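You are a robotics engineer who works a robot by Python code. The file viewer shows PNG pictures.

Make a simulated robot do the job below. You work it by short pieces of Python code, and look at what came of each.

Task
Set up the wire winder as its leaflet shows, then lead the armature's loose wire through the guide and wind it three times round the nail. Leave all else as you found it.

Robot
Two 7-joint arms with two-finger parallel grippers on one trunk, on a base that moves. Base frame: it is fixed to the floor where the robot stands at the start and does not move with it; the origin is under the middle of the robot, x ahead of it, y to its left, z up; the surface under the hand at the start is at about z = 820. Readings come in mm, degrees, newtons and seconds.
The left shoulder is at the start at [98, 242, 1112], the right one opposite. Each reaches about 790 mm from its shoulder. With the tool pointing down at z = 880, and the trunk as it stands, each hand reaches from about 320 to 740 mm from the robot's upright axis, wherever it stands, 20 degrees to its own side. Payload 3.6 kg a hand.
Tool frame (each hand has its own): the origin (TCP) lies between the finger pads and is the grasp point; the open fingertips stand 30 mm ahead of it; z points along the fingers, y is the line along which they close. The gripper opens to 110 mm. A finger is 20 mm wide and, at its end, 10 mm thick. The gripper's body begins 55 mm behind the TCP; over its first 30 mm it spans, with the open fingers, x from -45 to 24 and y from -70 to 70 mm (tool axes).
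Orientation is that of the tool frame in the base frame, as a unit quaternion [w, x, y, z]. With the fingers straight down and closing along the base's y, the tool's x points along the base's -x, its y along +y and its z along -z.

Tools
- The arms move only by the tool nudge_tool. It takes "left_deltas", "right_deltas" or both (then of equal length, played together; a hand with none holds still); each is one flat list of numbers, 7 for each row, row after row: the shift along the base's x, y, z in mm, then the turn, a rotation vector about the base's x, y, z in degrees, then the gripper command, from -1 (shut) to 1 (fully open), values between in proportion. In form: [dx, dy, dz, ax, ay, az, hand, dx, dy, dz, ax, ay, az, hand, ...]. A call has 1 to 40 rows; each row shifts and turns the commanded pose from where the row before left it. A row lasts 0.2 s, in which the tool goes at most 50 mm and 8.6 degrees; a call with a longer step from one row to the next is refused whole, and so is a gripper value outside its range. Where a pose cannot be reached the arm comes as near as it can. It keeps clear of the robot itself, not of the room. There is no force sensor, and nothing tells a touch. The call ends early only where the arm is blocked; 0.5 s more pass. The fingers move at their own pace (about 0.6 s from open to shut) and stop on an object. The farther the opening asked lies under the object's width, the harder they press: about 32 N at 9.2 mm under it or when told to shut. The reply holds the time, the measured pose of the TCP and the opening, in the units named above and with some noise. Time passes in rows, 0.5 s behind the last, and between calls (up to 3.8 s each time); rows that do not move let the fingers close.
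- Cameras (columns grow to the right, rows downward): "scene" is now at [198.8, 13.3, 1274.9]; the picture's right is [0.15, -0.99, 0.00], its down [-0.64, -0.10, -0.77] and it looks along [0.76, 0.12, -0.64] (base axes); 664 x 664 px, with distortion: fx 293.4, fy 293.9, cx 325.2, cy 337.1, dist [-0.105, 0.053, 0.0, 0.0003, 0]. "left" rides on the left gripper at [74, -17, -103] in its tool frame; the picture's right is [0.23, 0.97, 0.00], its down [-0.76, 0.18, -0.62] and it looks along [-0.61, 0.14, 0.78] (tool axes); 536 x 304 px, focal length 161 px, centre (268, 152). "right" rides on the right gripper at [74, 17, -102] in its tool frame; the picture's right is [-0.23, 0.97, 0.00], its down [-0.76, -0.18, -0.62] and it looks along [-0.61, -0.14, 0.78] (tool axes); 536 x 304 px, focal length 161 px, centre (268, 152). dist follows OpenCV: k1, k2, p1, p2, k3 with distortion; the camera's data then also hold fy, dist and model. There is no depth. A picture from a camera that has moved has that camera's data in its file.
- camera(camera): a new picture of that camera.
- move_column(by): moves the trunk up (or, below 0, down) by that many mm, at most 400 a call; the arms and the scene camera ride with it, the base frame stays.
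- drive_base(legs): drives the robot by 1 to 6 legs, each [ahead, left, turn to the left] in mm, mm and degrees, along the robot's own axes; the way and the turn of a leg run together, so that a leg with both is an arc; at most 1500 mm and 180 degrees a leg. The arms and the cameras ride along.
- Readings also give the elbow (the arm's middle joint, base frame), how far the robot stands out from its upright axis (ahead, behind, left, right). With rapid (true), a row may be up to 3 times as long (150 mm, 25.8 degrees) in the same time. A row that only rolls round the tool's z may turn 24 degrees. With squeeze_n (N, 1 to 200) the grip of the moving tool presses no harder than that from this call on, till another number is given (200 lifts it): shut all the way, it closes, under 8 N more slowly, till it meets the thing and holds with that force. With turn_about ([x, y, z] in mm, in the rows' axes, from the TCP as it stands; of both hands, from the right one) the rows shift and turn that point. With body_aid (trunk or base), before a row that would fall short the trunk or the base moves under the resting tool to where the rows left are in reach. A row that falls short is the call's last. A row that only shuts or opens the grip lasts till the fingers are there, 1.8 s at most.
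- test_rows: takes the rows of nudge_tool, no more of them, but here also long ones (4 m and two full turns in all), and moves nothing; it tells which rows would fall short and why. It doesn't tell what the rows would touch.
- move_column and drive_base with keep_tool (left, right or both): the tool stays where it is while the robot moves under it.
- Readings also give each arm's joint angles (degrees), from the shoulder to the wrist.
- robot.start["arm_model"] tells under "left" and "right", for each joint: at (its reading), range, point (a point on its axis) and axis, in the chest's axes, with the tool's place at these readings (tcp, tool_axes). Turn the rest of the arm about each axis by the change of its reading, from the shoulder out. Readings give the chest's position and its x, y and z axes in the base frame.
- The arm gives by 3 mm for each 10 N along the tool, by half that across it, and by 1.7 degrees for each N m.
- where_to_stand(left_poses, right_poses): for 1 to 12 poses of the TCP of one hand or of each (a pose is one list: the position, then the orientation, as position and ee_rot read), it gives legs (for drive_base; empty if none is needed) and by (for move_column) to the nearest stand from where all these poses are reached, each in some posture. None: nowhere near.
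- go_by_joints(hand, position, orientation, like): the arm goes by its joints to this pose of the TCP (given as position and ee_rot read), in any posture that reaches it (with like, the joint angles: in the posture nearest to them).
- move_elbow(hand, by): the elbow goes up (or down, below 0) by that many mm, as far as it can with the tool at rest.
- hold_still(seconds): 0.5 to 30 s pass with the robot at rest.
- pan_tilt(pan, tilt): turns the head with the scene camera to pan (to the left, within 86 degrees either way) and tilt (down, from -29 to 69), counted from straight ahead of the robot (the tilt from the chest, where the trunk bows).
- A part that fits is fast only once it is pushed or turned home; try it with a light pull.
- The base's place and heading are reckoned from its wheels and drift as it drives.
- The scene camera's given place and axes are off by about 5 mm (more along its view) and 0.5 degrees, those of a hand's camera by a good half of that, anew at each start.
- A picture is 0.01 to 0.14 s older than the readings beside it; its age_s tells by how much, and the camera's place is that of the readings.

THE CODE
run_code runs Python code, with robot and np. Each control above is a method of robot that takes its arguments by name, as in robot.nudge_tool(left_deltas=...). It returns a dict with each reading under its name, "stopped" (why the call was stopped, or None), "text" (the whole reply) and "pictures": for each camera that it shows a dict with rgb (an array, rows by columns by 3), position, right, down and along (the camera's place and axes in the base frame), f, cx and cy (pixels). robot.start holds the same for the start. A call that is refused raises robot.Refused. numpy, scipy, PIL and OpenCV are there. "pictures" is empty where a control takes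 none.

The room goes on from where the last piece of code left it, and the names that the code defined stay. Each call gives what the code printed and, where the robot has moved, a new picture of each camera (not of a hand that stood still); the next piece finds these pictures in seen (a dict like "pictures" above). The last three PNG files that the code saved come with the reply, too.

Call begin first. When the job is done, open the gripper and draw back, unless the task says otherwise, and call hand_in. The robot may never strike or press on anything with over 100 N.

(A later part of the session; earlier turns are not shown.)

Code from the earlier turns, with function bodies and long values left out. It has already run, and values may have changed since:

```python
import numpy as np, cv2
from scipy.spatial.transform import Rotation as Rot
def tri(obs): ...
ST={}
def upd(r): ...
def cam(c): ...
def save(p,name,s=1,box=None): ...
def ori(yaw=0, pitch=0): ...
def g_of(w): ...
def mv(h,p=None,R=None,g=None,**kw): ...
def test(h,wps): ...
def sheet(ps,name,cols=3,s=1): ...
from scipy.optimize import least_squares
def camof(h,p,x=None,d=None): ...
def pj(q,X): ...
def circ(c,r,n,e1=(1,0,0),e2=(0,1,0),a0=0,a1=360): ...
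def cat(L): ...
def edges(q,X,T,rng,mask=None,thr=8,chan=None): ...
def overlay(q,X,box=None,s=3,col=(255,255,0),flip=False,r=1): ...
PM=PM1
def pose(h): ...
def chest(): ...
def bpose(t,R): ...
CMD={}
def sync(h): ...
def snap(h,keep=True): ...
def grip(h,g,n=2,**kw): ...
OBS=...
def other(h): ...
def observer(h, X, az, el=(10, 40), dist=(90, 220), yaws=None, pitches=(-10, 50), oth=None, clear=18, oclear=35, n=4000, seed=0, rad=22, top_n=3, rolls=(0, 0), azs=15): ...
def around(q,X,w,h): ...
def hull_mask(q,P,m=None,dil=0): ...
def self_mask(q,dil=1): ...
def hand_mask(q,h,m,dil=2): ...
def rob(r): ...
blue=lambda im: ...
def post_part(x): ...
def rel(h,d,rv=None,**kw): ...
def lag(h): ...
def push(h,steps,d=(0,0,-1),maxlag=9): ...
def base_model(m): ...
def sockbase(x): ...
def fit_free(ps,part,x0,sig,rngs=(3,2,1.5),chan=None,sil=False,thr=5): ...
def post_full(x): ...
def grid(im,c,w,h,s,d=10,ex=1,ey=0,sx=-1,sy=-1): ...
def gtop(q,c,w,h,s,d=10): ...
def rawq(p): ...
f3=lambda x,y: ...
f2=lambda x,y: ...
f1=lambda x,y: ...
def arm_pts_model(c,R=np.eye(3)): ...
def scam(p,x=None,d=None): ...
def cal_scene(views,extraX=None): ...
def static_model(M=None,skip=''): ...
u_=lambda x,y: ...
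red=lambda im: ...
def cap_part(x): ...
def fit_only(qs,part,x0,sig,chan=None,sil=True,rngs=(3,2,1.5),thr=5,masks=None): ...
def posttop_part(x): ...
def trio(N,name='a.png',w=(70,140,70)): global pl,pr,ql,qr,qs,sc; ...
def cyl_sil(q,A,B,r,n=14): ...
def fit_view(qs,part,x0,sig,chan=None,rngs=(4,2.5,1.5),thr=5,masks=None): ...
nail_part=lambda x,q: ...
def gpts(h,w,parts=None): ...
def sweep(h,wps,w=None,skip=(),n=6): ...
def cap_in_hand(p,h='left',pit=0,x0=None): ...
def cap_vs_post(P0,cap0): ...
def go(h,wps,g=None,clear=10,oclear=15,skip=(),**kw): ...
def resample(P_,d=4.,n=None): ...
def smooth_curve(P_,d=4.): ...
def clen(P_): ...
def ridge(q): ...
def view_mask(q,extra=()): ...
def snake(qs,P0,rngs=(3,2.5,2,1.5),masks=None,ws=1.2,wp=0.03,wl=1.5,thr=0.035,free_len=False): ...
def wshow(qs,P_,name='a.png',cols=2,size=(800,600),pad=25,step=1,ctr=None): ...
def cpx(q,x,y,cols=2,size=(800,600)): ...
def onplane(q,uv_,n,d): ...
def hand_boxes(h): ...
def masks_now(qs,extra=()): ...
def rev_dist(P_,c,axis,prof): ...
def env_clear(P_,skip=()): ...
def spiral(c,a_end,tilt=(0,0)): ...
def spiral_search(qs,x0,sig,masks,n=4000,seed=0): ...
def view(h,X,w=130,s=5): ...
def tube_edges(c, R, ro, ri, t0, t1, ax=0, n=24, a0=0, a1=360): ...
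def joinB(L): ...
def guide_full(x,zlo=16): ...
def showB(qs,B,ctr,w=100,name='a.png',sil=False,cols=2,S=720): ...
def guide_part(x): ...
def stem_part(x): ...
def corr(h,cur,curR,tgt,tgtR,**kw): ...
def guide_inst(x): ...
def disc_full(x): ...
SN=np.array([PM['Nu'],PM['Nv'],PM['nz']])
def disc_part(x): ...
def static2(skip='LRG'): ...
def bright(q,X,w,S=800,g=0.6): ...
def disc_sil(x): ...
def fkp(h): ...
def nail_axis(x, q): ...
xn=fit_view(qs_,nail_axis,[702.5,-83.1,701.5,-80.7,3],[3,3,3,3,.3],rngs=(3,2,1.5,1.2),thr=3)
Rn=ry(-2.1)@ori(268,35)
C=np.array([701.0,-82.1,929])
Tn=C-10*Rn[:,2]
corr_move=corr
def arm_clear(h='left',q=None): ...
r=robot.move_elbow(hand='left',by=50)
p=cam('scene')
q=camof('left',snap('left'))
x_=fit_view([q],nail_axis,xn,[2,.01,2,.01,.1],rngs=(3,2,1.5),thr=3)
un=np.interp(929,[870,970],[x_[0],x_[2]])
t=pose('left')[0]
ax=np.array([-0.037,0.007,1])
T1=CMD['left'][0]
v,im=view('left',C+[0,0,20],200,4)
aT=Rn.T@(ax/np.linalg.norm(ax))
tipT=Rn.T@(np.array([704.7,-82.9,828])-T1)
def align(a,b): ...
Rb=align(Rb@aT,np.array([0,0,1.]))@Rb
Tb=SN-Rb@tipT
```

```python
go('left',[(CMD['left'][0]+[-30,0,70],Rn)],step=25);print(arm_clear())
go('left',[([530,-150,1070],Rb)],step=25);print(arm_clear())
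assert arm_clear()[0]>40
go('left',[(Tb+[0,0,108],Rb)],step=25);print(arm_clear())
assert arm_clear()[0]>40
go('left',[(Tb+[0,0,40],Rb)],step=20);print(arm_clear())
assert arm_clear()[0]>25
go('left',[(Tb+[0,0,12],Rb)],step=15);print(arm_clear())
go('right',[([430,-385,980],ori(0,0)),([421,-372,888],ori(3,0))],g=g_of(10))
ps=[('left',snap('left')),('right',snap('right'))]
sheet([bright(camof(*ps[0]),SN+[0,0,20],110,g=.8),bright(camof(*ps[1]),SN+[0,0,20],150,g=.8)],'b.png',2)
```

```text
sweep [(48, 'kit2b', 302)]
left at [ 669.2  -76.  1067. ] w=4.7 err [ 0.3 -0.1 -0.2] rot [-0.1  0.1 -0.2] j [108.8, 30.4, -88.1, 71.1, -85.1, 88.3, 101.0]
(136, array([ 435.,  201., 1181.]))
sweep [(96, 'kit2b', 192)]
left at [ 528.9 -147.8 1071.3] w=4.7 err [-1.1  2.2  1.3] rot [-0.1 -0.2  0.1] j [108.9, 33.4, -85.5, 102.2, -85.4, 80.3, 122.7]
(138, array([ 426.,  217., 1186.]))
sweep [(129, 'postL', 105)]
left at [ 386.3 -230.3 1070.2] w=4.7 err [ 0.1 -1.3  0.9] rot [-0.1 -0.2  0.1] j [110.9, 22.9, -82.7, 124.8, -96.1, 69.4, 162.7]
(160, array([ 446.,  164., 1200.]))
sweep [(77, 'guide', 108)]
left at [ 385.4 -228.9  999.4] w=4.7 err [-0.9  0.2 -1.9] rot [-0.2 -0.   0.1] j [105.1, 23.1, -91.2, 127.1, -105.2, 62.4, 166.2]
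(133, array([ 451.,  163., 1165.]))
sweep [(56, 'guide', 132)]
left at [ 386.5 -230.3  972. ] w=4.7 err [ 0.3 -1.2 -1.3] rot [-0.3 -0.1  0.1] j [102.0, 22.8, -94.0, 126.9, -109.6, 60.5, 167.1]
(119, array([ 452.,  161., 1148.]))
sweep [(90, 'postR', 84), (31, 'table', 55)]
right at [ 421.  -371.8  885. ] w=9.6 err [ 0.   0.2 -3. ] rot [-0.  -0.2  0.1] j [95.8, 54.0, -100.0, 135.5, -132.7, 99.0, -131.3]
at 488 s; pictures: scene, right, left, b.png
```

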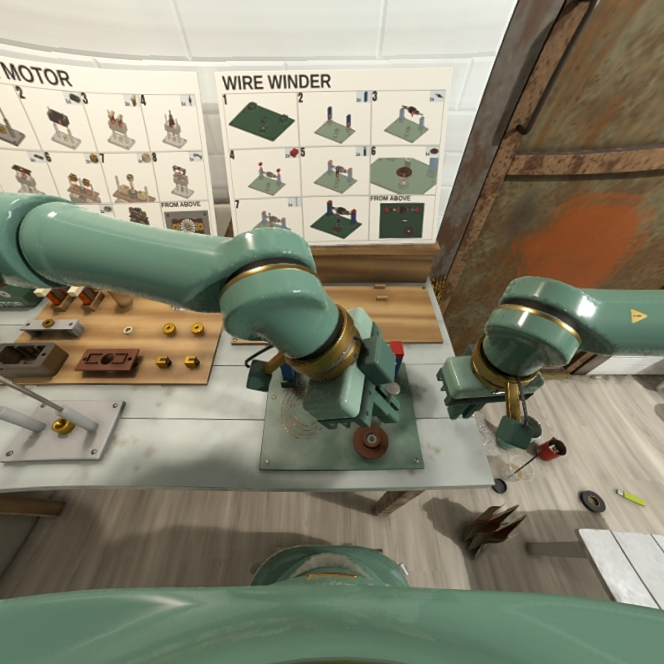

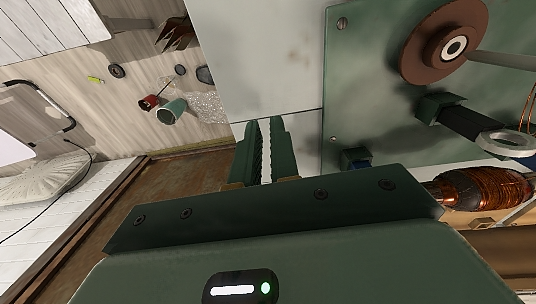

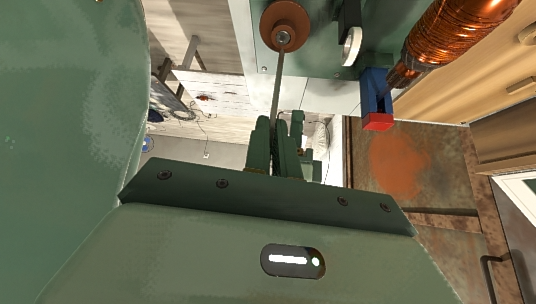

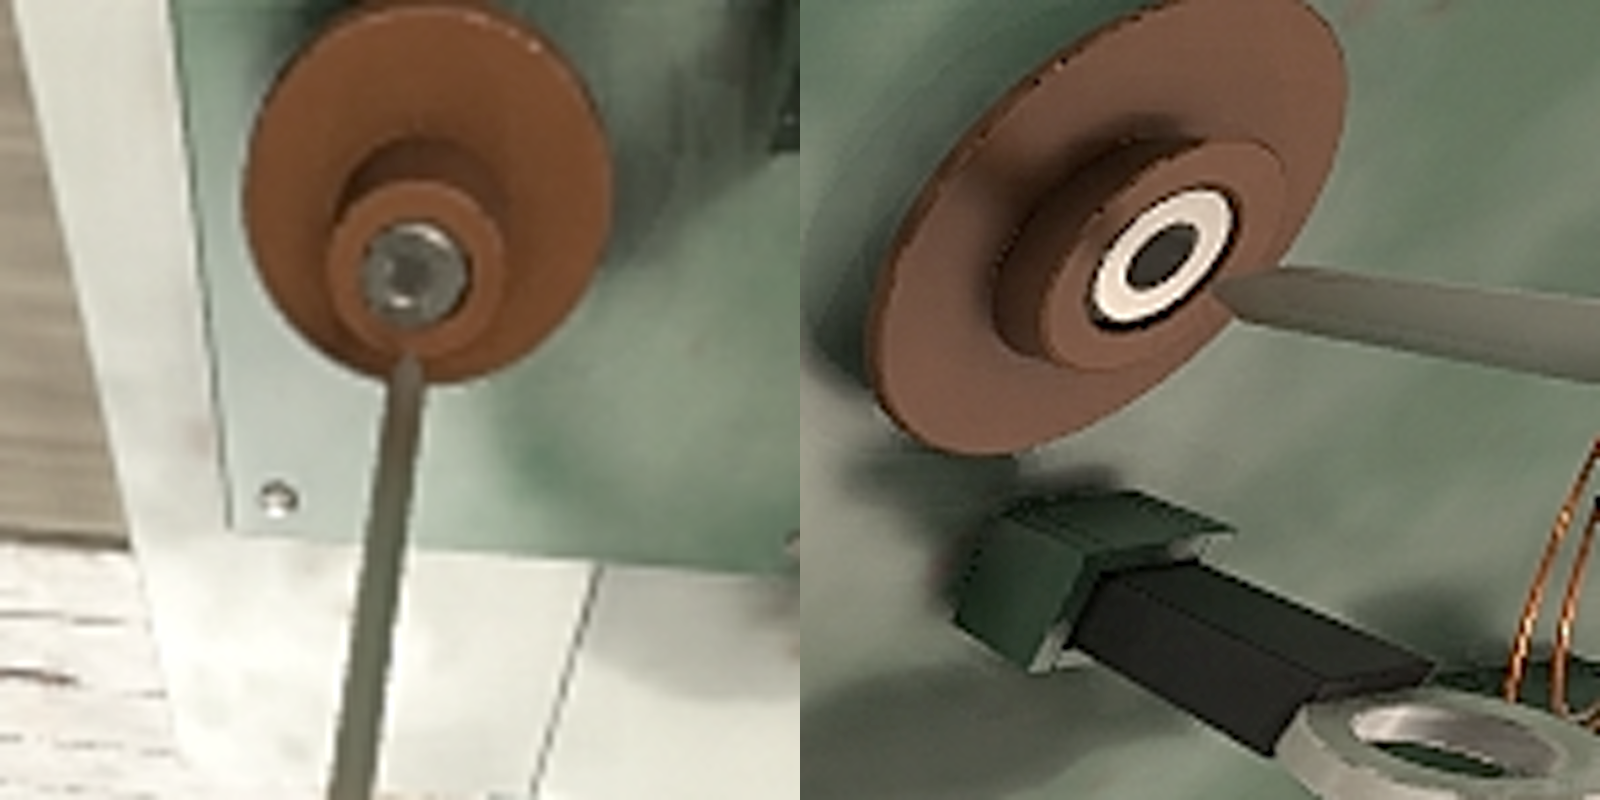

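```python
def reg_view(h,p,X,T,rngs=(3,2,1.2),occ=None,thr=5,w=None):
    D=np.zeros(6)
    for rng in rngs:
        q=camof(h,p,None,D);m=self_mask(q,2);m=hand_mask(q,other(h),m.copy())
        if occ is not None: m=hull_mask(q,occ,m.copy(),2)
        e=edges(q,X,T,rng,m,thr);ww=np.ones(len(X)) if w is None else w
        D=least_squares(lambda d:np.concatenate([(ww*rob(((pj(camof(h,p,None,d),X)-e[0])*e[1]).sum(1)/0.4))[e[2]],d/[.8,.8,.8,.12,.12,.12]]),D,max_nfev=10).x
    return camof(h,p,None,D),D
def nail_fit(ps,x0,z0,z1):
    Xp,Tp=static2()[:2];k=static2()[4][:,0]==1;k&=Xp[:,2]<830
    Xb,Tb_=cat([circ(SN,PM['nr'],24),circ(SN,PM['ni'],16)])
    X=np.vstack([Xp[k],Xb]);T_=np.vstack([Tp[k],Tb_]);w=np.r_[np.full(k.sum(),.3),np.ones(len(Xb))]
    occ=np.vstack([circ([x0[0],x0[1],z],4,8)[0] for z in (z0-10,z1)])
    qs=[]
    for h,p in ps:
        q,D=reg_view(h,p,X,T_,occ=occ,w=w);qs.append(q);print(h,D)
    def part(x,q):
        f=lambda z:[x[0]+x[2]*(z-852)/100,x[1]+x[3]*(z-852)/100,z]
        return cyl_sil(q,f(z0),f(z1),x[4],20)
    x=fit_view(qs,part,x0,[4,4,3,3,.3],rngs=(4,2.5,1.5,1.2),thr=3)
    sheet([cv2.resize(overlay(q,np.vstack([part(x,q)[0],Xb]),around(q,SN+[0,0,25],150,150),5,col=(255,0,255)),(750,750)) for q in qs],'a.png',2)
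    print('off',x[:2]-SN[:2],'lean deg',np.degrees(x[2:4]/100));return x
xN=nail_fit(ps,[SN[0],SN[1],0,0,2.9],874,918)
```

```text
left [ 1.19 -1.26  1.22 -0.09 -0.06 -0.01]
right [-0.22  0.03  0.2   0.02 -0.01  0.  ]
fit [ 385.76 -239.01   -0.48   -0.11    2.81] sd [0.28 0.96 0.58 2.24 0.04] [40, 22] rms 0.20168248693590954
off [ 0.95 -4.34] lean deg [-0.28 -0.06]
at 488 s; pictures: a.png
```

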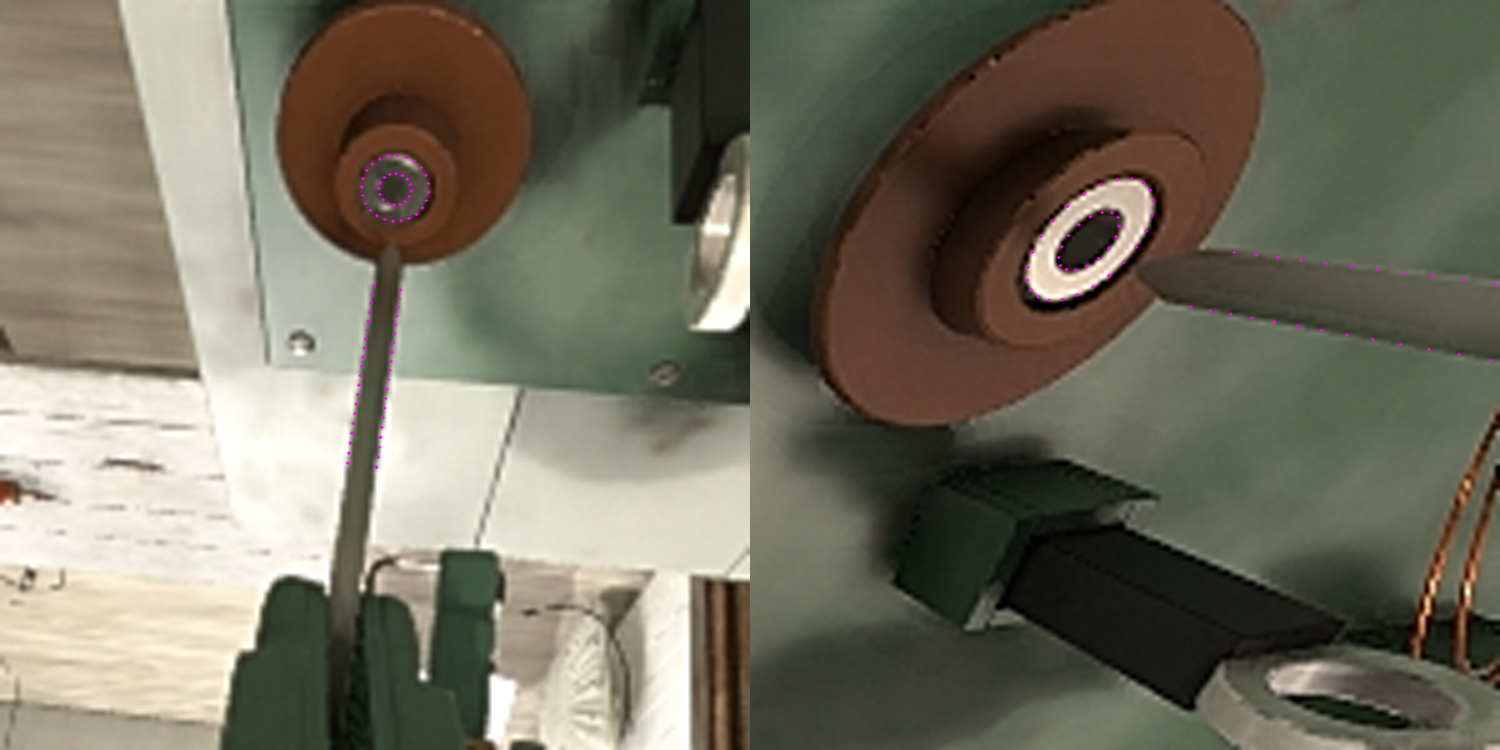

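```python
qa=camof(*ps[0],None,np.array([1.19,-1.26,1.22,-0.09,-0.06,-0.01]));qb=camof(*ps[1],None,np.array([-0.22,0.03,0.2,0.02,-0.01,0]))
def cpix(q,X,w,S,x,y):
    b=around(q,X,w,w);return b[0]+(x+.5)*w/S-.5,b[1]+(y+.5)*w/S-.5
ua=cpix(qa,SN+[0,0,25],150,750,393,241);ub=cpix(qb,SN+[0,0,25],150,750,1136-750,270)
print(tri([(qa,*ua),(qb,*ub)]))
psc=cam('scene');qsc=scam(psc)
t,R=pose('left');tip=t+R@tipT;print(tip,R@aT)
X=np.vstack([tip+R@aT*s for s in np.arange(0,151,10)]+[circ(SN,7.08,16)[0],circ(SN+[0,0,-10.5],27,30)[0],circ(tip+R@aT*150,8,16)[0]])
sheet([overlay(qsc,X,around(qsc,SN+[0,0,70],110,110),8,col=(255,0,255))],'a.png',1)
```

```text
(array([ 386.62, -237.33,  862.98]), [array([-0.2, -0.1]), array([-0.2,  0.4])])
[ 385.37 -236.15  863.23] [-0.  0.  1.]
at 488 s; pictures: a.png
```

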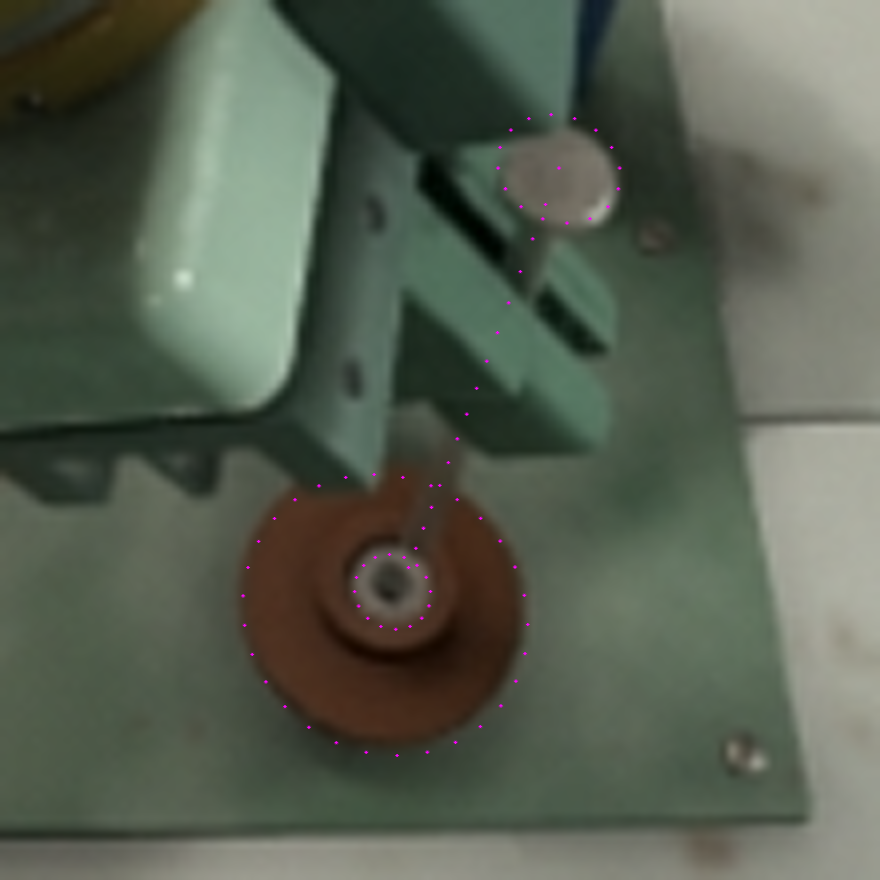

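```python
corr_move('left',[386.4,-237.5,863],[0,0,0],SN+[0,0,1.5],[0,0,-7],step=4,astep=3)
ps=[('left',snap('left')),('right',snap('right'))]
xN=nail_fit(ps,[SN[0],SN[1],0,0,2.85],864,912)
```

```text
left at [ 386.1 -227.   963.9] w=4.7 err [ 0.4 -0.7  0.1] rot [-0.3 -0.1 -0.1] j [100.8, 22.9, -94.7, 124.3, -103.7, 60.4, 154.6]
left [ 0.93 -0.66  0.69 -0.06 -0.06 -0.01]
right [-0.18  0.27  0.56  0.04  0.   -0.01]
fit [ 384.08 -235.43   -0.34   -0.48    2.82] sd [0.36 1.26 0.73 2.62 0.04] [40, 26] rms 0.20810557673598287
off [-0.73 -0.76] lean deg [-0.19 -0.27]
at 489 s; pictures: scene, left, a.png
```

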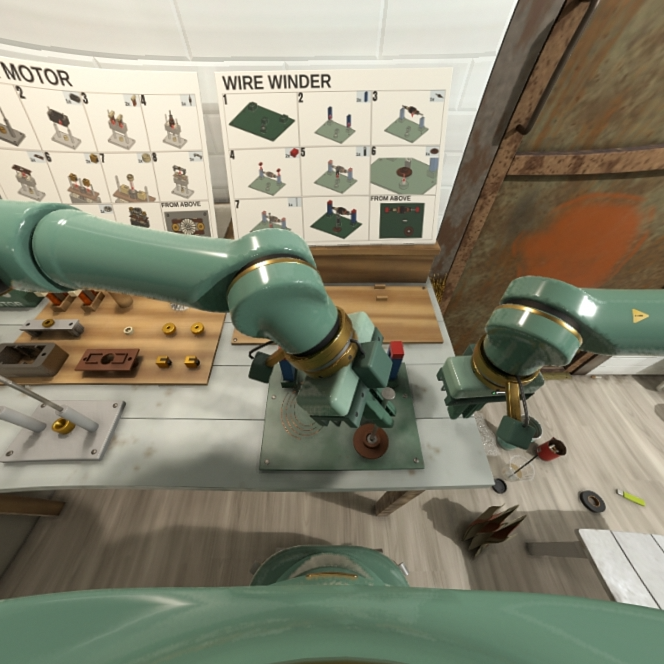

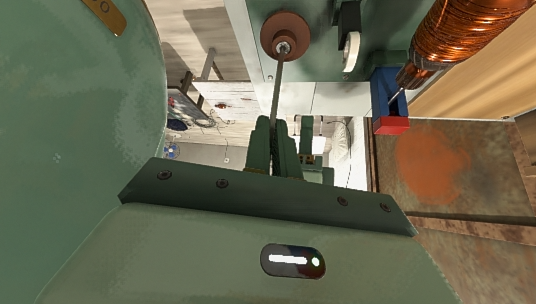

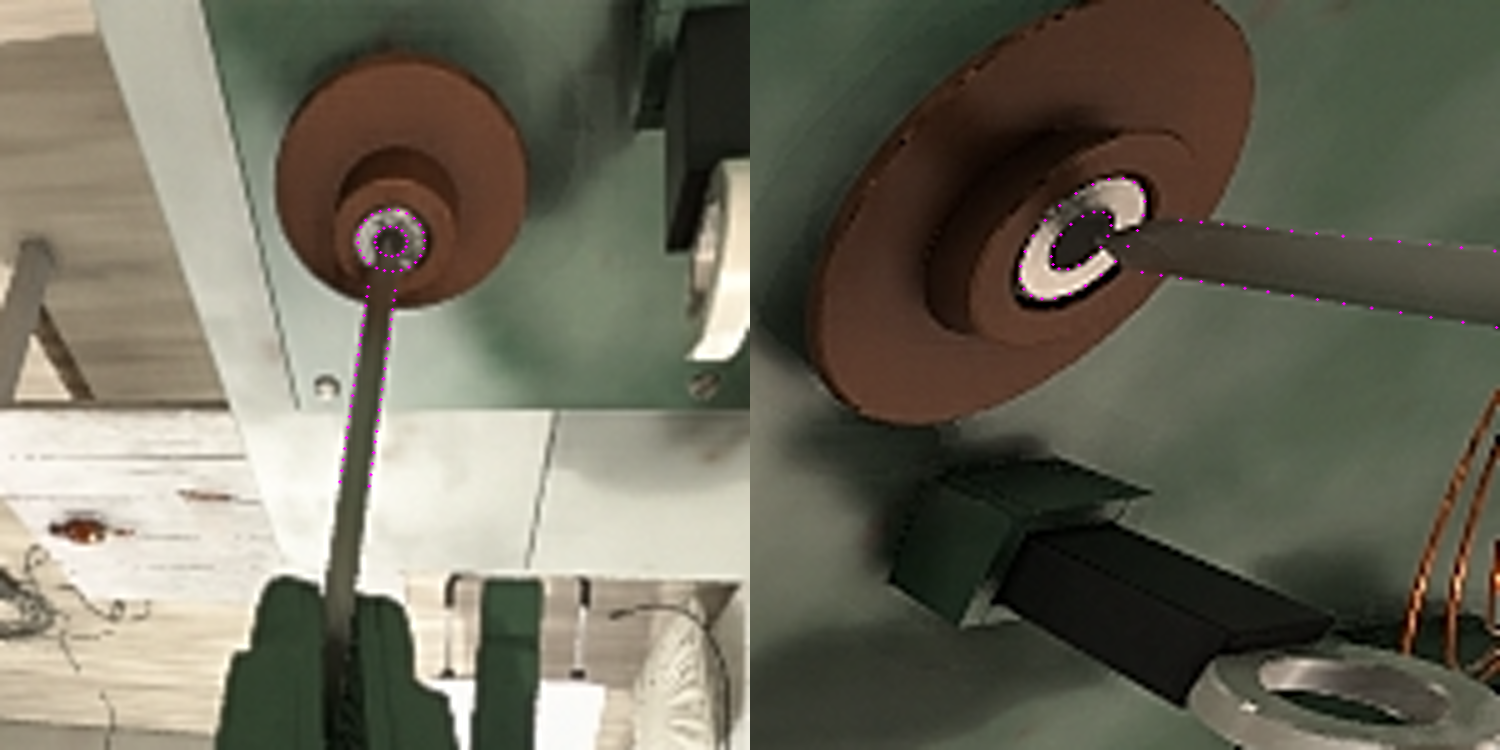

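```python
rel('left',[0.6,0.4,0],quiet=True)
push('left',[2,2,2,3,3,3,4,4,3,2,2,2],maxlag=3)
ps=[('left',snap('left')),('right',snap('right'))]
sheet([bright(camof(*ps[0]),SN+[0,0,20],110,g=.8),bright(camof(*ps[1]),SN+[0,0,20],150,g=.8)],'b.png',2)
```

```text
cmd [ 386.3 -225.9  961.8] lag [ 0.3 -0.2  0.8] fkz [ 385.8 -225.7  963.2] w 4.7
cmd [ 386.3 -225.9  959.8] lag [-1.  -1.   1.1] fkz [ 384.9 -226.8  961.1] w 4.7
cmd [ 386.3 -225.9  957.8] lag [-0.6 -0.3  0.5] fkz [ 385.4 -226.4  958.7] w 4.7
cmd [ 386.3 -225.9  954.8] lag [-0.6 -0.9  1.6] fkz [ 385.1 -226.9  956.1] w 4.7
cmd [ 386.3 -225.9  951.8] lag [-0.3 -0.5 -0.6] fkz [ 385.9 -226.4  951.5] w 4.7
cmd [ 386.3 -225.9  948.8] lag [-0.1 -0.7  0.1] fkz [ 385.9 -226.6  949.2] w 4.7
cmd [ 386.3 -225.9  944.8] lag [-1.3 -0.7 -0.4] fkz [ 385.3 -226.8  944.8] w 4.7
cmd [ 386.3 -225.9  940.8] lag [-0.9 -1.5  0.5] fkz [ 385.2 -226.8  941.7] w 4.7
cmd [ 386.3 -225.9  937.8] lag [-0.4 -0.7  0.6] fkz [ 385.7 -226.8  937.8] w 4.7
cmd [ 386.3 -225.9  935.8] lag [ 0.2 -2.1  1.6] fkz [ 386.  -228.   937.6] w 4.6
cmd [ 386.3 -225.9  933.8] lag [ 0.3 -1.9  3.5] fkz [ 386.2 -227.6  937.4] w 4.6
at 497 s; pictures: scene, left, b.png
```

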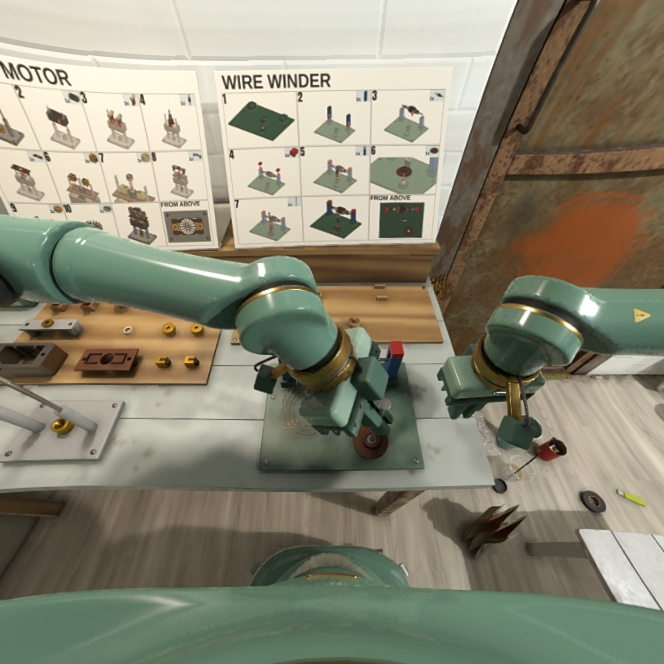

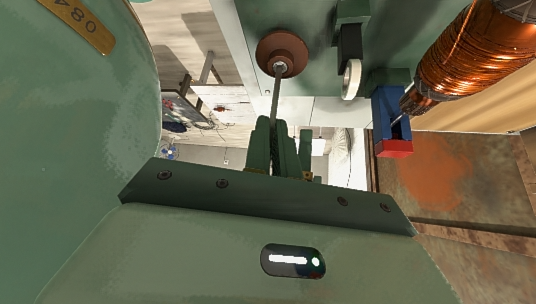

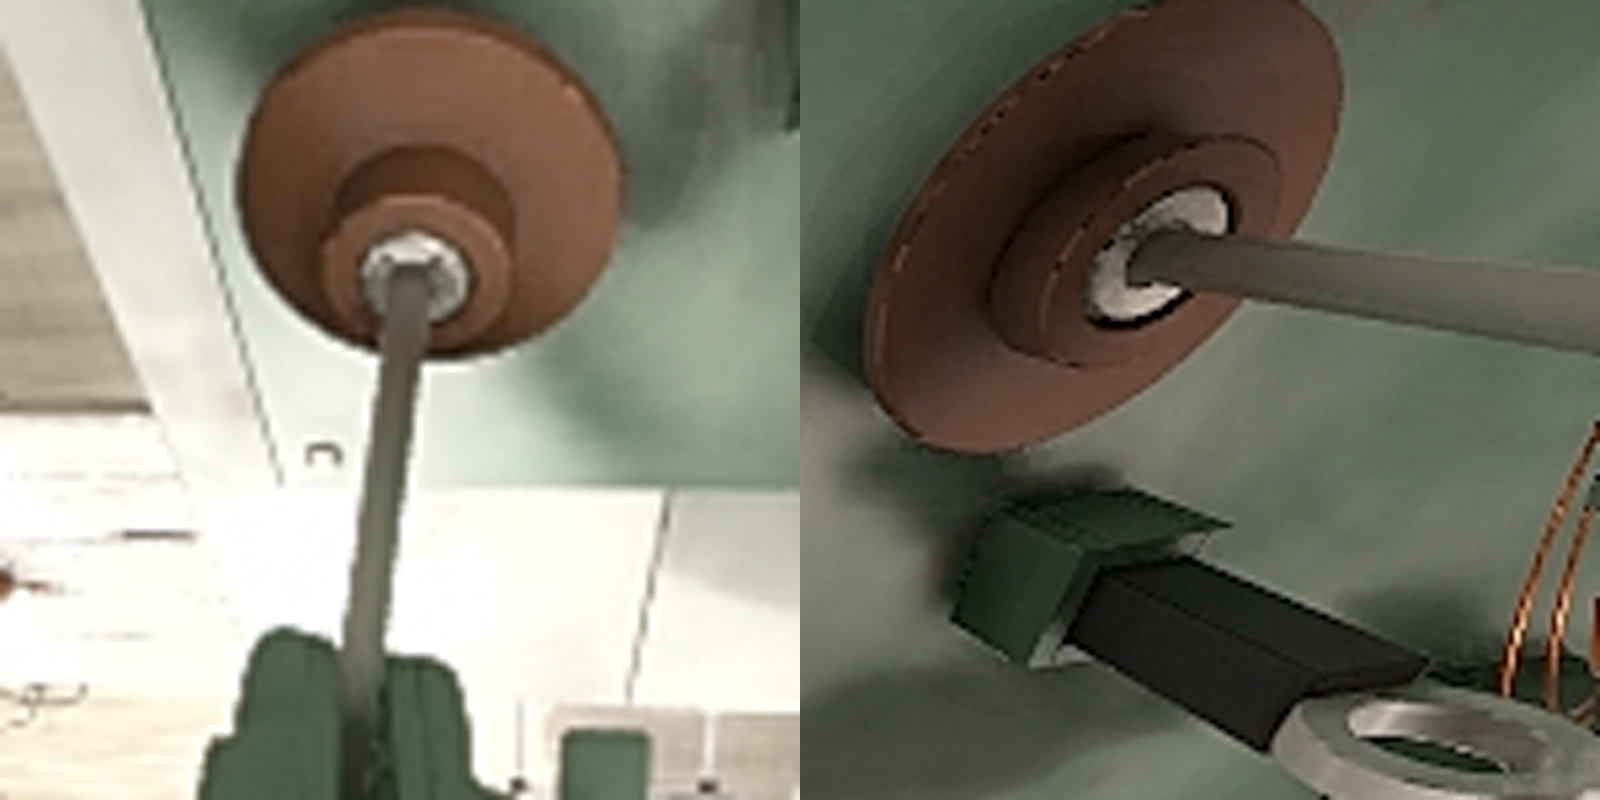

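```python
push('left',[1.5,1.5],maxlag=7)
rel('left',[0,0,6.5],quiet=True);print(fkp('left'),lag('left'))
push('left',[1.5,1.5],d=(0,0,1),maxlag=3)
push('left',[3,2,1.5],maxlag=3)
```

```text
cmd [ 386.3 -225.9  932.3] lag [ 0.6 -1.2  5.5] fkz [ 386.8 -226.4  938.5] w 4.6
cmd [ 386.3 -225.9  930.8] lag [ 0.6 -1.3  7. ] fkz [ 386.7 -226.5  938.4] w 4.6
[ 386.06 -228.24  937.14] [ 0.28 -2.21 -0.16]
cmd [ 386.3 -225.9  938.8] lag [ 0.6 -2.2 -1.6] fkz [ 386.7 -228.3  937.2] w 4.6
cmd [ 386.3 -225.9  940.3] lag [ 0.6 -2.3 -2.9] fkz [ 386.7 -228.5  937.7] w 4.6
cmd [ 386.3 -225.9  937.3] lag [ 0.5 -2.3  0.1] fkz [ 386.5 -228.4  937.6] w 4.6
cmd [ 386.3 -225.9  935.3] lag [ 0.9 -2.   1.4] fkz [ 387.3 -227.8  936.3] w 4.6
cmd [ 386.3 -225.9  933.8] lag [ 0.8 -2.   3.1] fkz [ 387.1 -228.   936.6] w 4.6
at 500 s; pictures: scene
```

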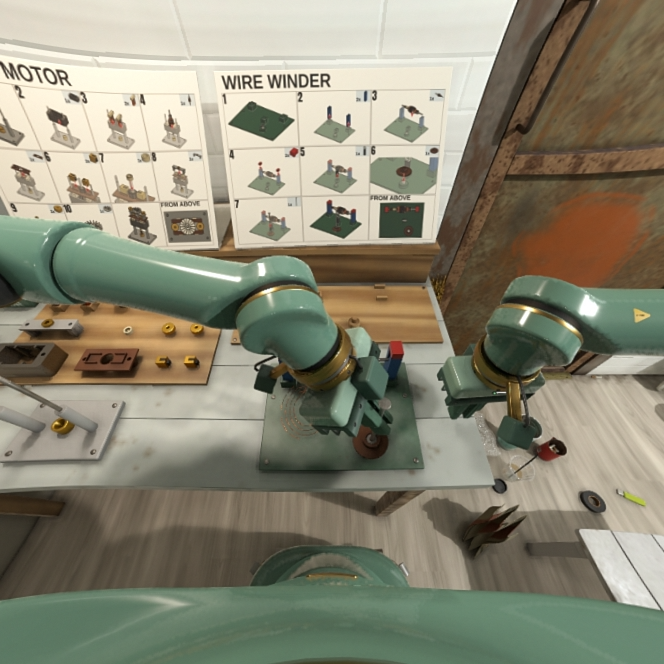

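```python
rel('left',[0.6,-2,3],quiet=True)
grip('left',g_of(30),1)
t,R=CMD['left'];ex=R[:,0].copy();ex[2]=0;ex/=np.linalg.norm(ex);print(ex)
mv('left',t+ex*45+[0,0,15],step=12)
OBS['nail']=([381,-239,820],[389,-231,977]);OBS['nailh']=([376,-243,972],[393,-226,978])
go('left',[(t+ex*110+[10,0,70],ori(250,15))]);print(arm_clear())
ps=[('left',snap('left')),('right',snap('right'))]
psc=cam('scene');save(psc,'s.png',s=4,box=(230,280,480,500))
xN=nail_fit(ps,[SN[0],SN[1],0,0,2.85],858,912)
```

```text
left width 29.8
[0.33 0.95 0.  ]
left at [ 400.1 -184.2  951.9] w=29.8 err [-1.4  1.2  0.1] rot [ 0.  -0.1 -0.2] j [100.5, 31.3, -96.7, 126.6, -100.8, 59.7, 147.0]
sweep [(25, 'guide', 108)]
left at [ 432.1 -124.7 1005.9] w=29.8 err [-0.5 -0.8 -0.9] rot [-0.3  0.1  0.1] j [118.9, 31.9, -99.2, 124.0, -94.3, 80.0, 136.2]
(169, array([ 422.,  209., 1223.]))
left [ 0.49 -0.27  0.33 -0.03 -0.04  0.01]
right [ 0.36 -0.08 -0.37 -0.01 -0.03 -0.01]
fit [ 384.09 -237.31    0.36   -0.06    2.72] sd [1.06 3.58 0.92 2.83 0.09] [7, 29] rms 0.3318469590401381
off [-0.72 -2.64] lean deg [ 0.21 -0.04]
at 504 s; pictures: scene, left, s.png, a.png
```

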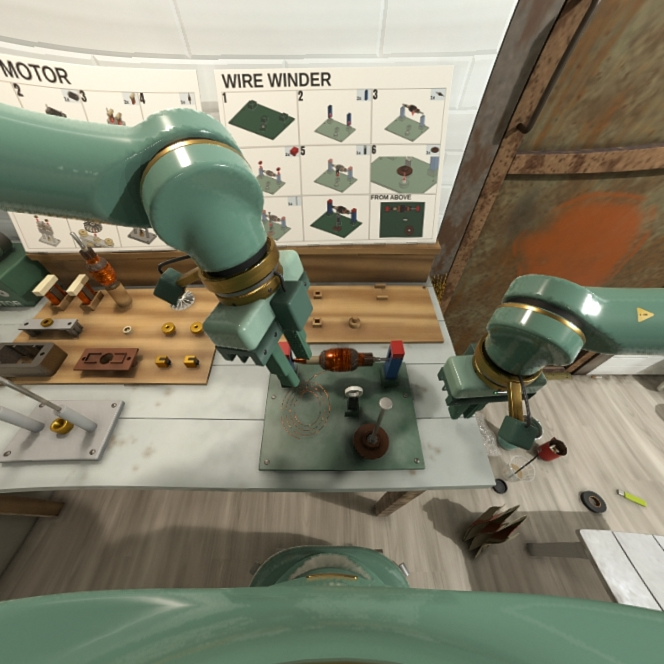

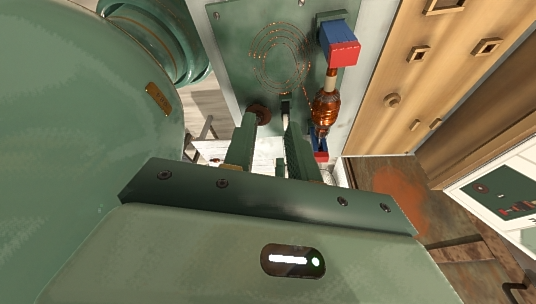

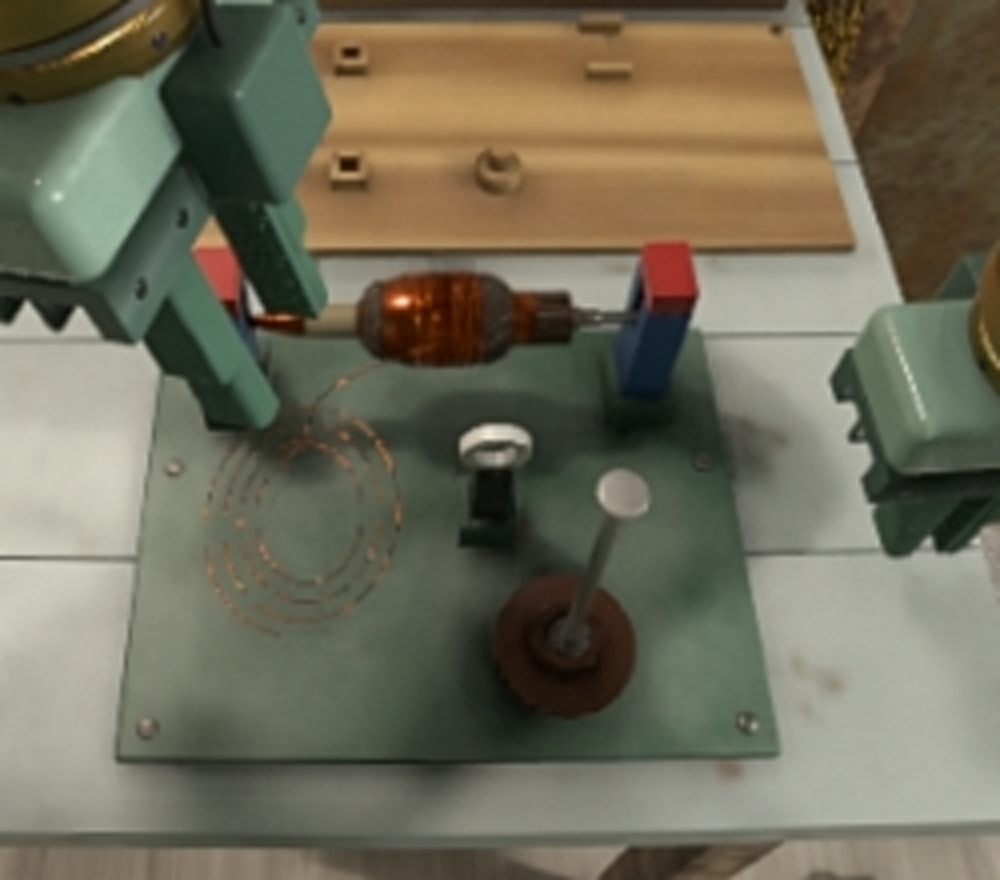

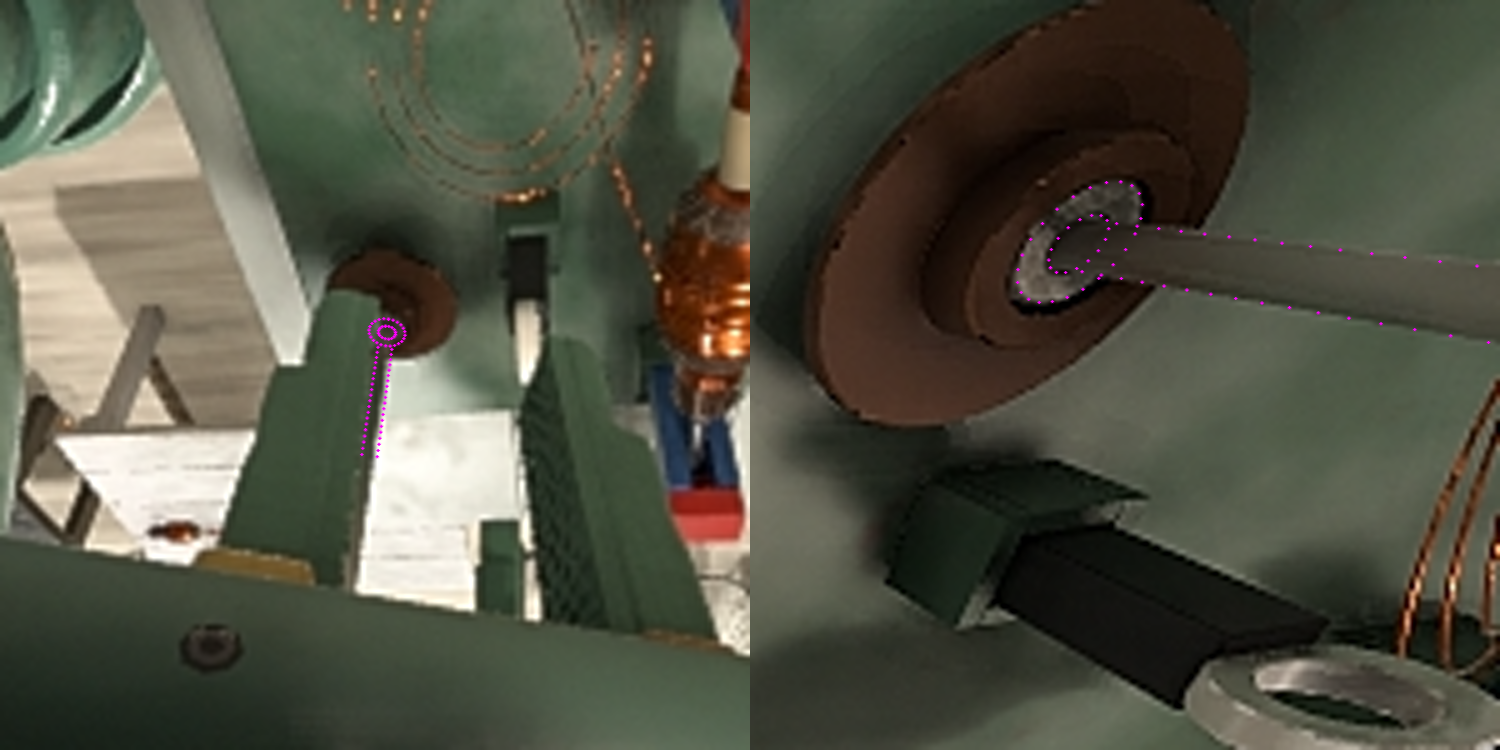

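```python
go('right',[([440,-400,985],ori(0,0))])
R180=ori(180,0)
go('left',[([441.3,-150,1010],R180),([441.3,-207.4,1000],R180),([441.3,-207.4,942],R180)],g=-1,clear=4)
push('left',[3,2,2,3,3,3,2,2],maxlag=11.5)
print(fkp('left'))
mv('left',[441.3,-207.4,945],step=5)
grip('left',g_of(38),1)
go('left',[([441.3,-207.4,917],R180)],clear=4,skip=('guide',),step=10)
grip('left',g_of(27),1);grip('left',-1,1)
push('left',[1.5,1.5,1.5],d=(0,0,1),maxlag=2.5)
```

```text
sweep [(47, 'table', 162)]
right at [ 440.7 -401.4  986.2] w=9.6 err [ 0.7 -1.4  1.2] rot [0.2 0.1 0.3] j [110.2, 59.7, -92.5, 133.1, -118.4, 110.2, -143.0]
sweep [(64, 'nailh', 124), (38, 'nailh', 67), (6, 'guide', 67)]
left at [ 441.8 -204.8  942.5] w=0.0 err [0.5 2.6 0.5] rot [-0.1  0.  -0.2] j [119.1, 5.2, -107.9, 108.7, -100.9, 82.1, 75.2]
cmd [ 441.3 -207.4  939. ] lag [-0.8  0.6  1.1] fkz [ 440.2 -207.7  940.5] w 0.0
cmd [ 441.3 -207.4  937. ] lag [-0.7 -0.2  0.9] fkz [ 440.6 -208.2  938. ] w 0.0
cmd [ 441.3 -207.4  935. ] lag [-0.8 -0.2  0.8] fkz [ 440.4 -208.3  935.8] w 0.0
cmd [ 441.3 -207.4  932. ] lag [-0.8 -0.3  3.3] fkz [ 440.3 -208.3  935.1] w 0.0
cmd [ 441.3 -207.4  929. ] lag [-0.5  0.5  6.5] fkz [ 441.1 -206.8  935.6] w 0.0
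cmd [ 441.3 -207.4  926. ] lag [-0.7  0.3  9.4] fkz [ 440.6 -207.   935.3] w 0.0
cmd [ 441.3 -207.4  924. ] lag [-0.7  0.2 10.6] fkz [ 440.8 -207.4  933.6] w 0.0
cmd [ 441.3 -207.4  922. ] lag [-0.6 -0.  12.7] fkz [ 441.1 -207.7  933.9] w 0.0
[ 441.1  -207.75  933.92]
left at [ 442.2 -208.   943.8] w=0.0 err [ 0.9 -0.6 -1.2] rot [-0.  -0.2 -0.1] j [119.2, 4.8, -107.6, 108.4, -100.8, 82.4, 75.1]
left width 37.8
sweep [(2, 'nailh', 67)]
Traceback (most recent call last):
  File "code159", line 8, in <module>
    go('left',[([441.3,-207.4,917],R180)],clear=4,skip=('guide',),step=10)
    ~~^^^^^^^^^^^^^^^^^^^^^^^^^^^^^^^^^^^^^^^^^^^^^^^^^^^^^^^^^^^^^^^^^^^^
  File "code94", line 5, in go
    if min(x[0] for x in o)<clear or min(x[2] for x in o)<oclear: raise RuntimeError('too close '+str(o))
                                                                  ^^^^^^^^^^^^^^^^^^^^^^^^^^^^^^^^^^^^^^^
RuntimeError: too close [(2, 'nailh', 67)]
at 515 s; pictures: scene, right, left
```

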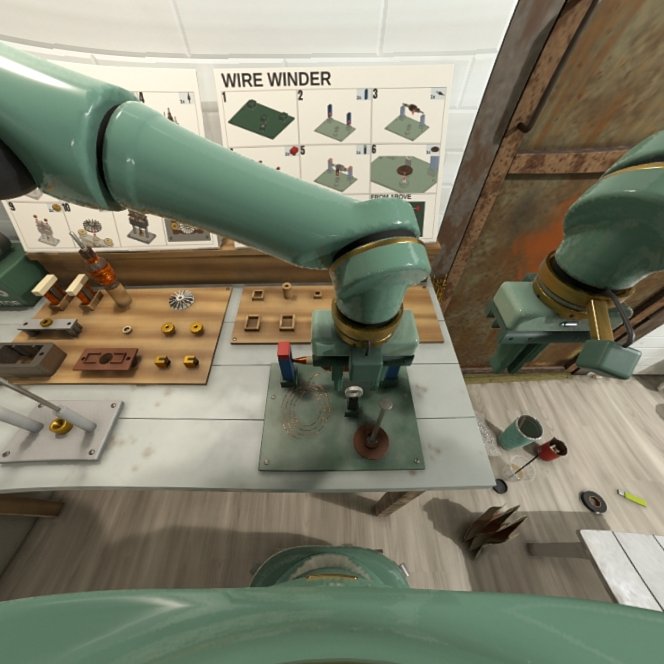

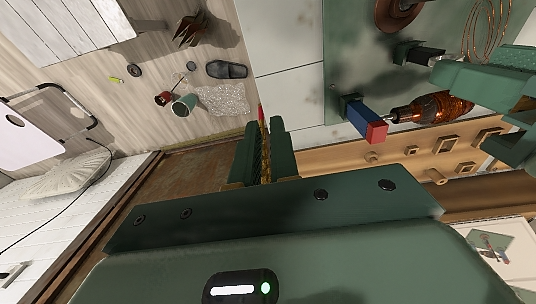

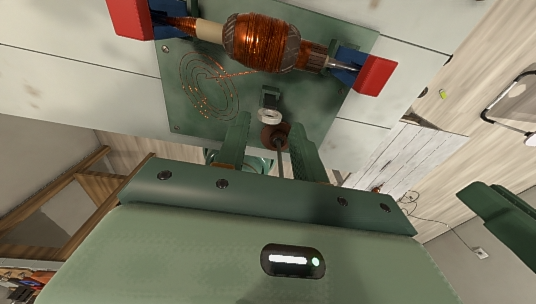

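```python
Rp=ori(180,12);Tp_=np.array([441.3,-207.4,892.3])-24*Rp[:,2]
go('left',[(Tp_+[4,0,25],Rp),(Tp_,Rp)],clear=6,skip=('guide',),step=10)
grip('left',g_of(27),1);grip('left',-1,1)
print(lag('left'))
push('left',[1.5,1.5,1.5],d=(0,0,1),maxlag=2.5)
```

```text
sweep [(28, 'nailh', 67), (22, 'nailh', 67)]
left at [ 447.3 -207.5  916.4] w=37.8 err [ 1.  -0.1  0.6] rot [-0.1 -0.2 -0.1] j [112.3, 4.8, -108.5, 99.0, -93.0, 84.6, 62.6]
left width 26.9
left width 25.0
[ 0.68 -0.01  0.09]
cmd [ 446.3 -207.4  917.3] lag [-0.1 -0.4  0.4] fkz [ 446.7 -207.4  917.3] w 25.0
cmd [ 446.3 -207.4  918.8] lag [ 1.1 -0.5  0.1] fkz [ 447.4 -207.4  919. ] w 25.0
cmd [ 446.3 -207.4  920.3] lag [ 1.1 -0.1  0.6] fkz [ 447.5 -207.   921.2] w 25.0
at 520 s; pictures: scene, left
```

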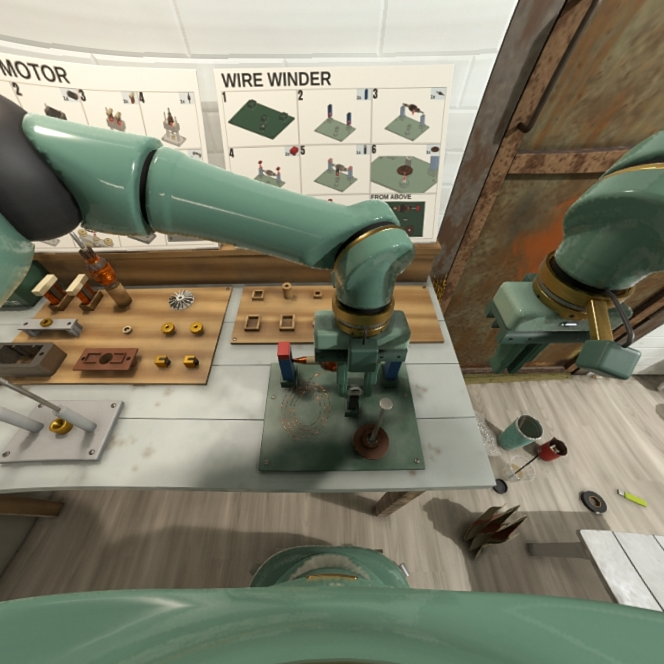

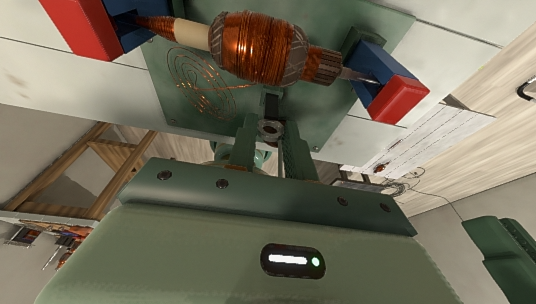

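```python
push('left',[3,2,1.5],maxlag=2.2)
rel('left',[0,0,1.5],quiet=True)
grip('left',g_of(38),1)
go('left',[(Tp_+[4,0,30],Rp),([450,-190,1020],ori(180,0))],clear=4,skip=('guide',),step=15)
go('left',[([450,-20,1020],ori(130,0)),([450,-20,1020],ori(60,0)),([450,-20,1000],ori(0,0))]);print(arm_clear())
go('right',[([440,-330,1020],ori(-20,0))])
trio([440,-140,860],w=(200,200,130))
```

```text
cmd [ 446.3 -207.4  917.3] lag [-0.1 -0.7 -0.5] fkz [ 446.1 -207.4  917. ] w 25.0
cmd [ 446.3 -207.4  915.3] lag [ 0.6 -0.5  0.4] fkz [ 446.9 -207.6  916.2] w 25.0
cmd [ 446.3 -207.4  913.8] lag [0.6 0.1 1.6] fkz [ 447.  -206.9  915.7] w 25.0
left width 37.6
sweep [(24, 'nailh', 67), (40, 'arm', 70)]
left at [ 449.8 -191.7 1020.3] w=37.6 err [-0.2 -1.7  0.3] rot [-0.2  0.  -0.2] j [127.1, 9.7, -102.4, 108.0, -93.8, 90.0, 66.2]
sweep [(52, 'nailh', 97), (85, 'postL', 207), (70, 'postL', 214)]
left at [ 451.   -19.5 1000.6] w=37.6 err [1.  0.5 0.6] rot [ 0.1  0.3 -0.2] j [133.8, 39.8, -116.8, 128.3, -96.9, 85.5, -125.0]
(208, array([ 377.,  248., 1272.]))
sweep [(83, 'nailh', 177)]
right at [ 442.2 -329.8 1020.6] w=9.6 err [2.2 0.2 0.6] rot [-0.3  0.1  0.1] j [110.4, 44.5, -86.1, 129.1, -116.3, 115.5, -113.8]
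at 531 s; pictures: scene, right, left, a.png
```

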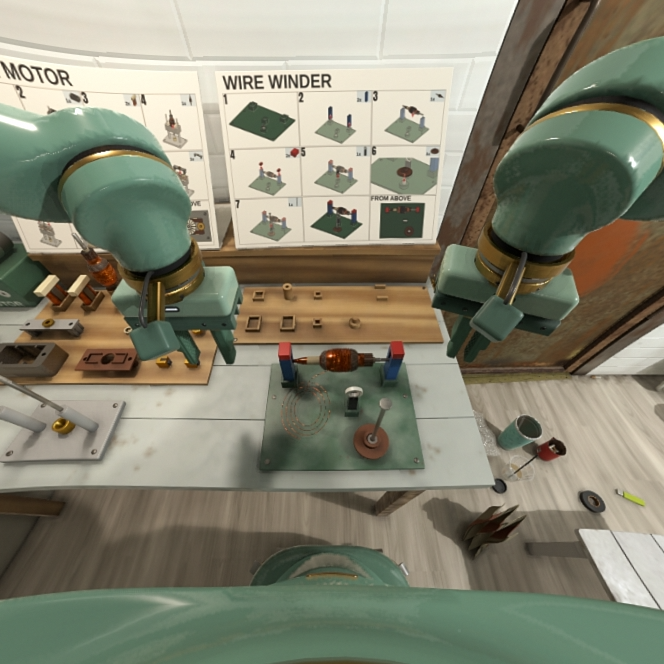

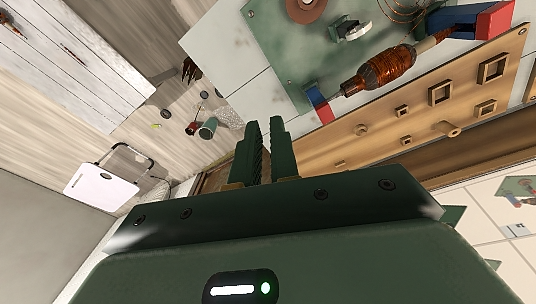

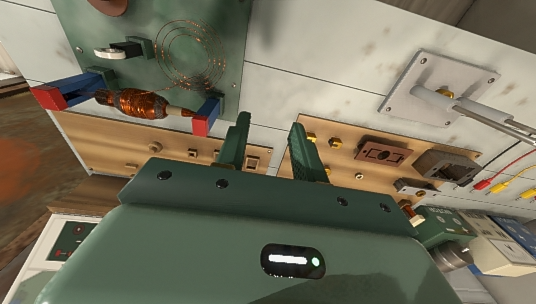

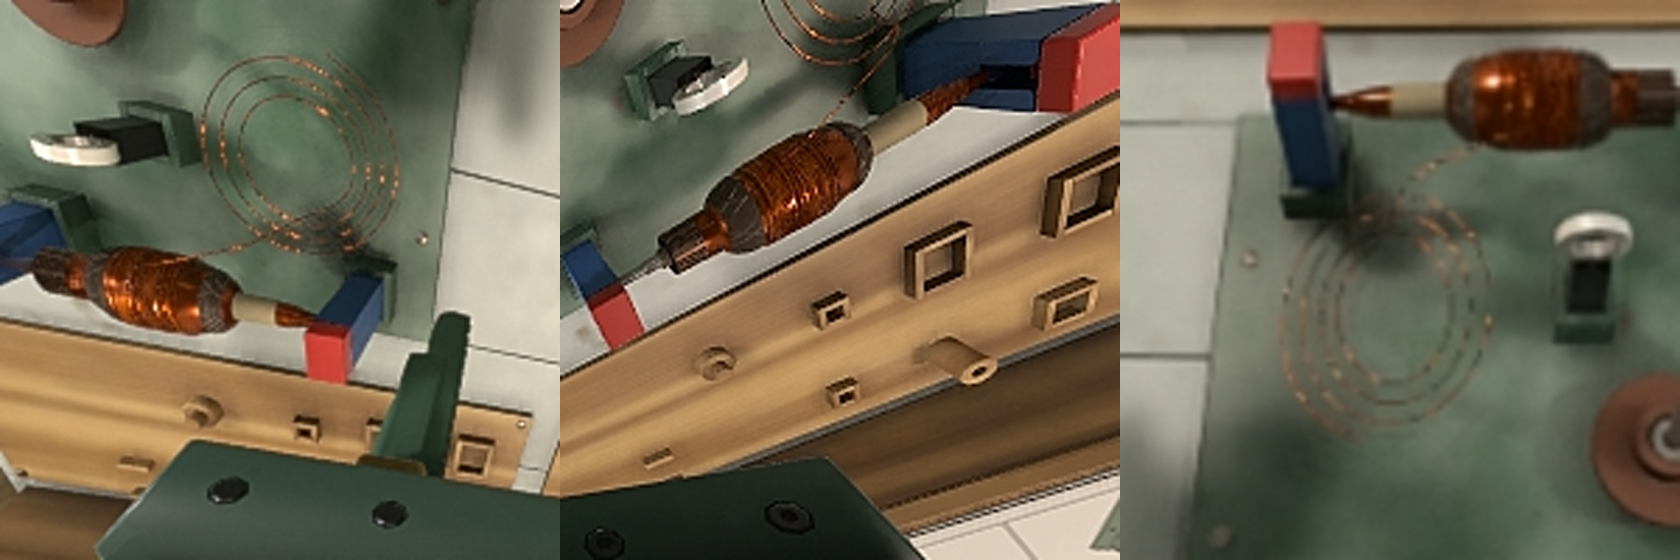

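```python
go('right',[([420,-520,1100],ori(-90,0)),([420,-520,1100],ori(-170,0)),([400,-520,1100],ori(-170,25))])
p=snap('right');q=camof('right',p)
X=np.vstack([circ([65-150,-171,0],330,90)[0],circ([65,-171,0],320,40)[0]])
im=overlay(q,X,(0,0,536,304),3);sheet([im[::-1,::-1]],'a.png',1)
```

```text
sweep [(95, 'postR', 187), (255, 'table', 343), (254, 'table', 367)]
right at [ 401.  -520.6 1100.2] w=9.6 err [ 1.  -0.6  0.2] rot [-0.3  0.1 -0.1] j [131.7, 68.6, -104.1, 116.3, -131.6, 165.1, -32.6]
at 536 s; pictures: scene, right, a.png
```

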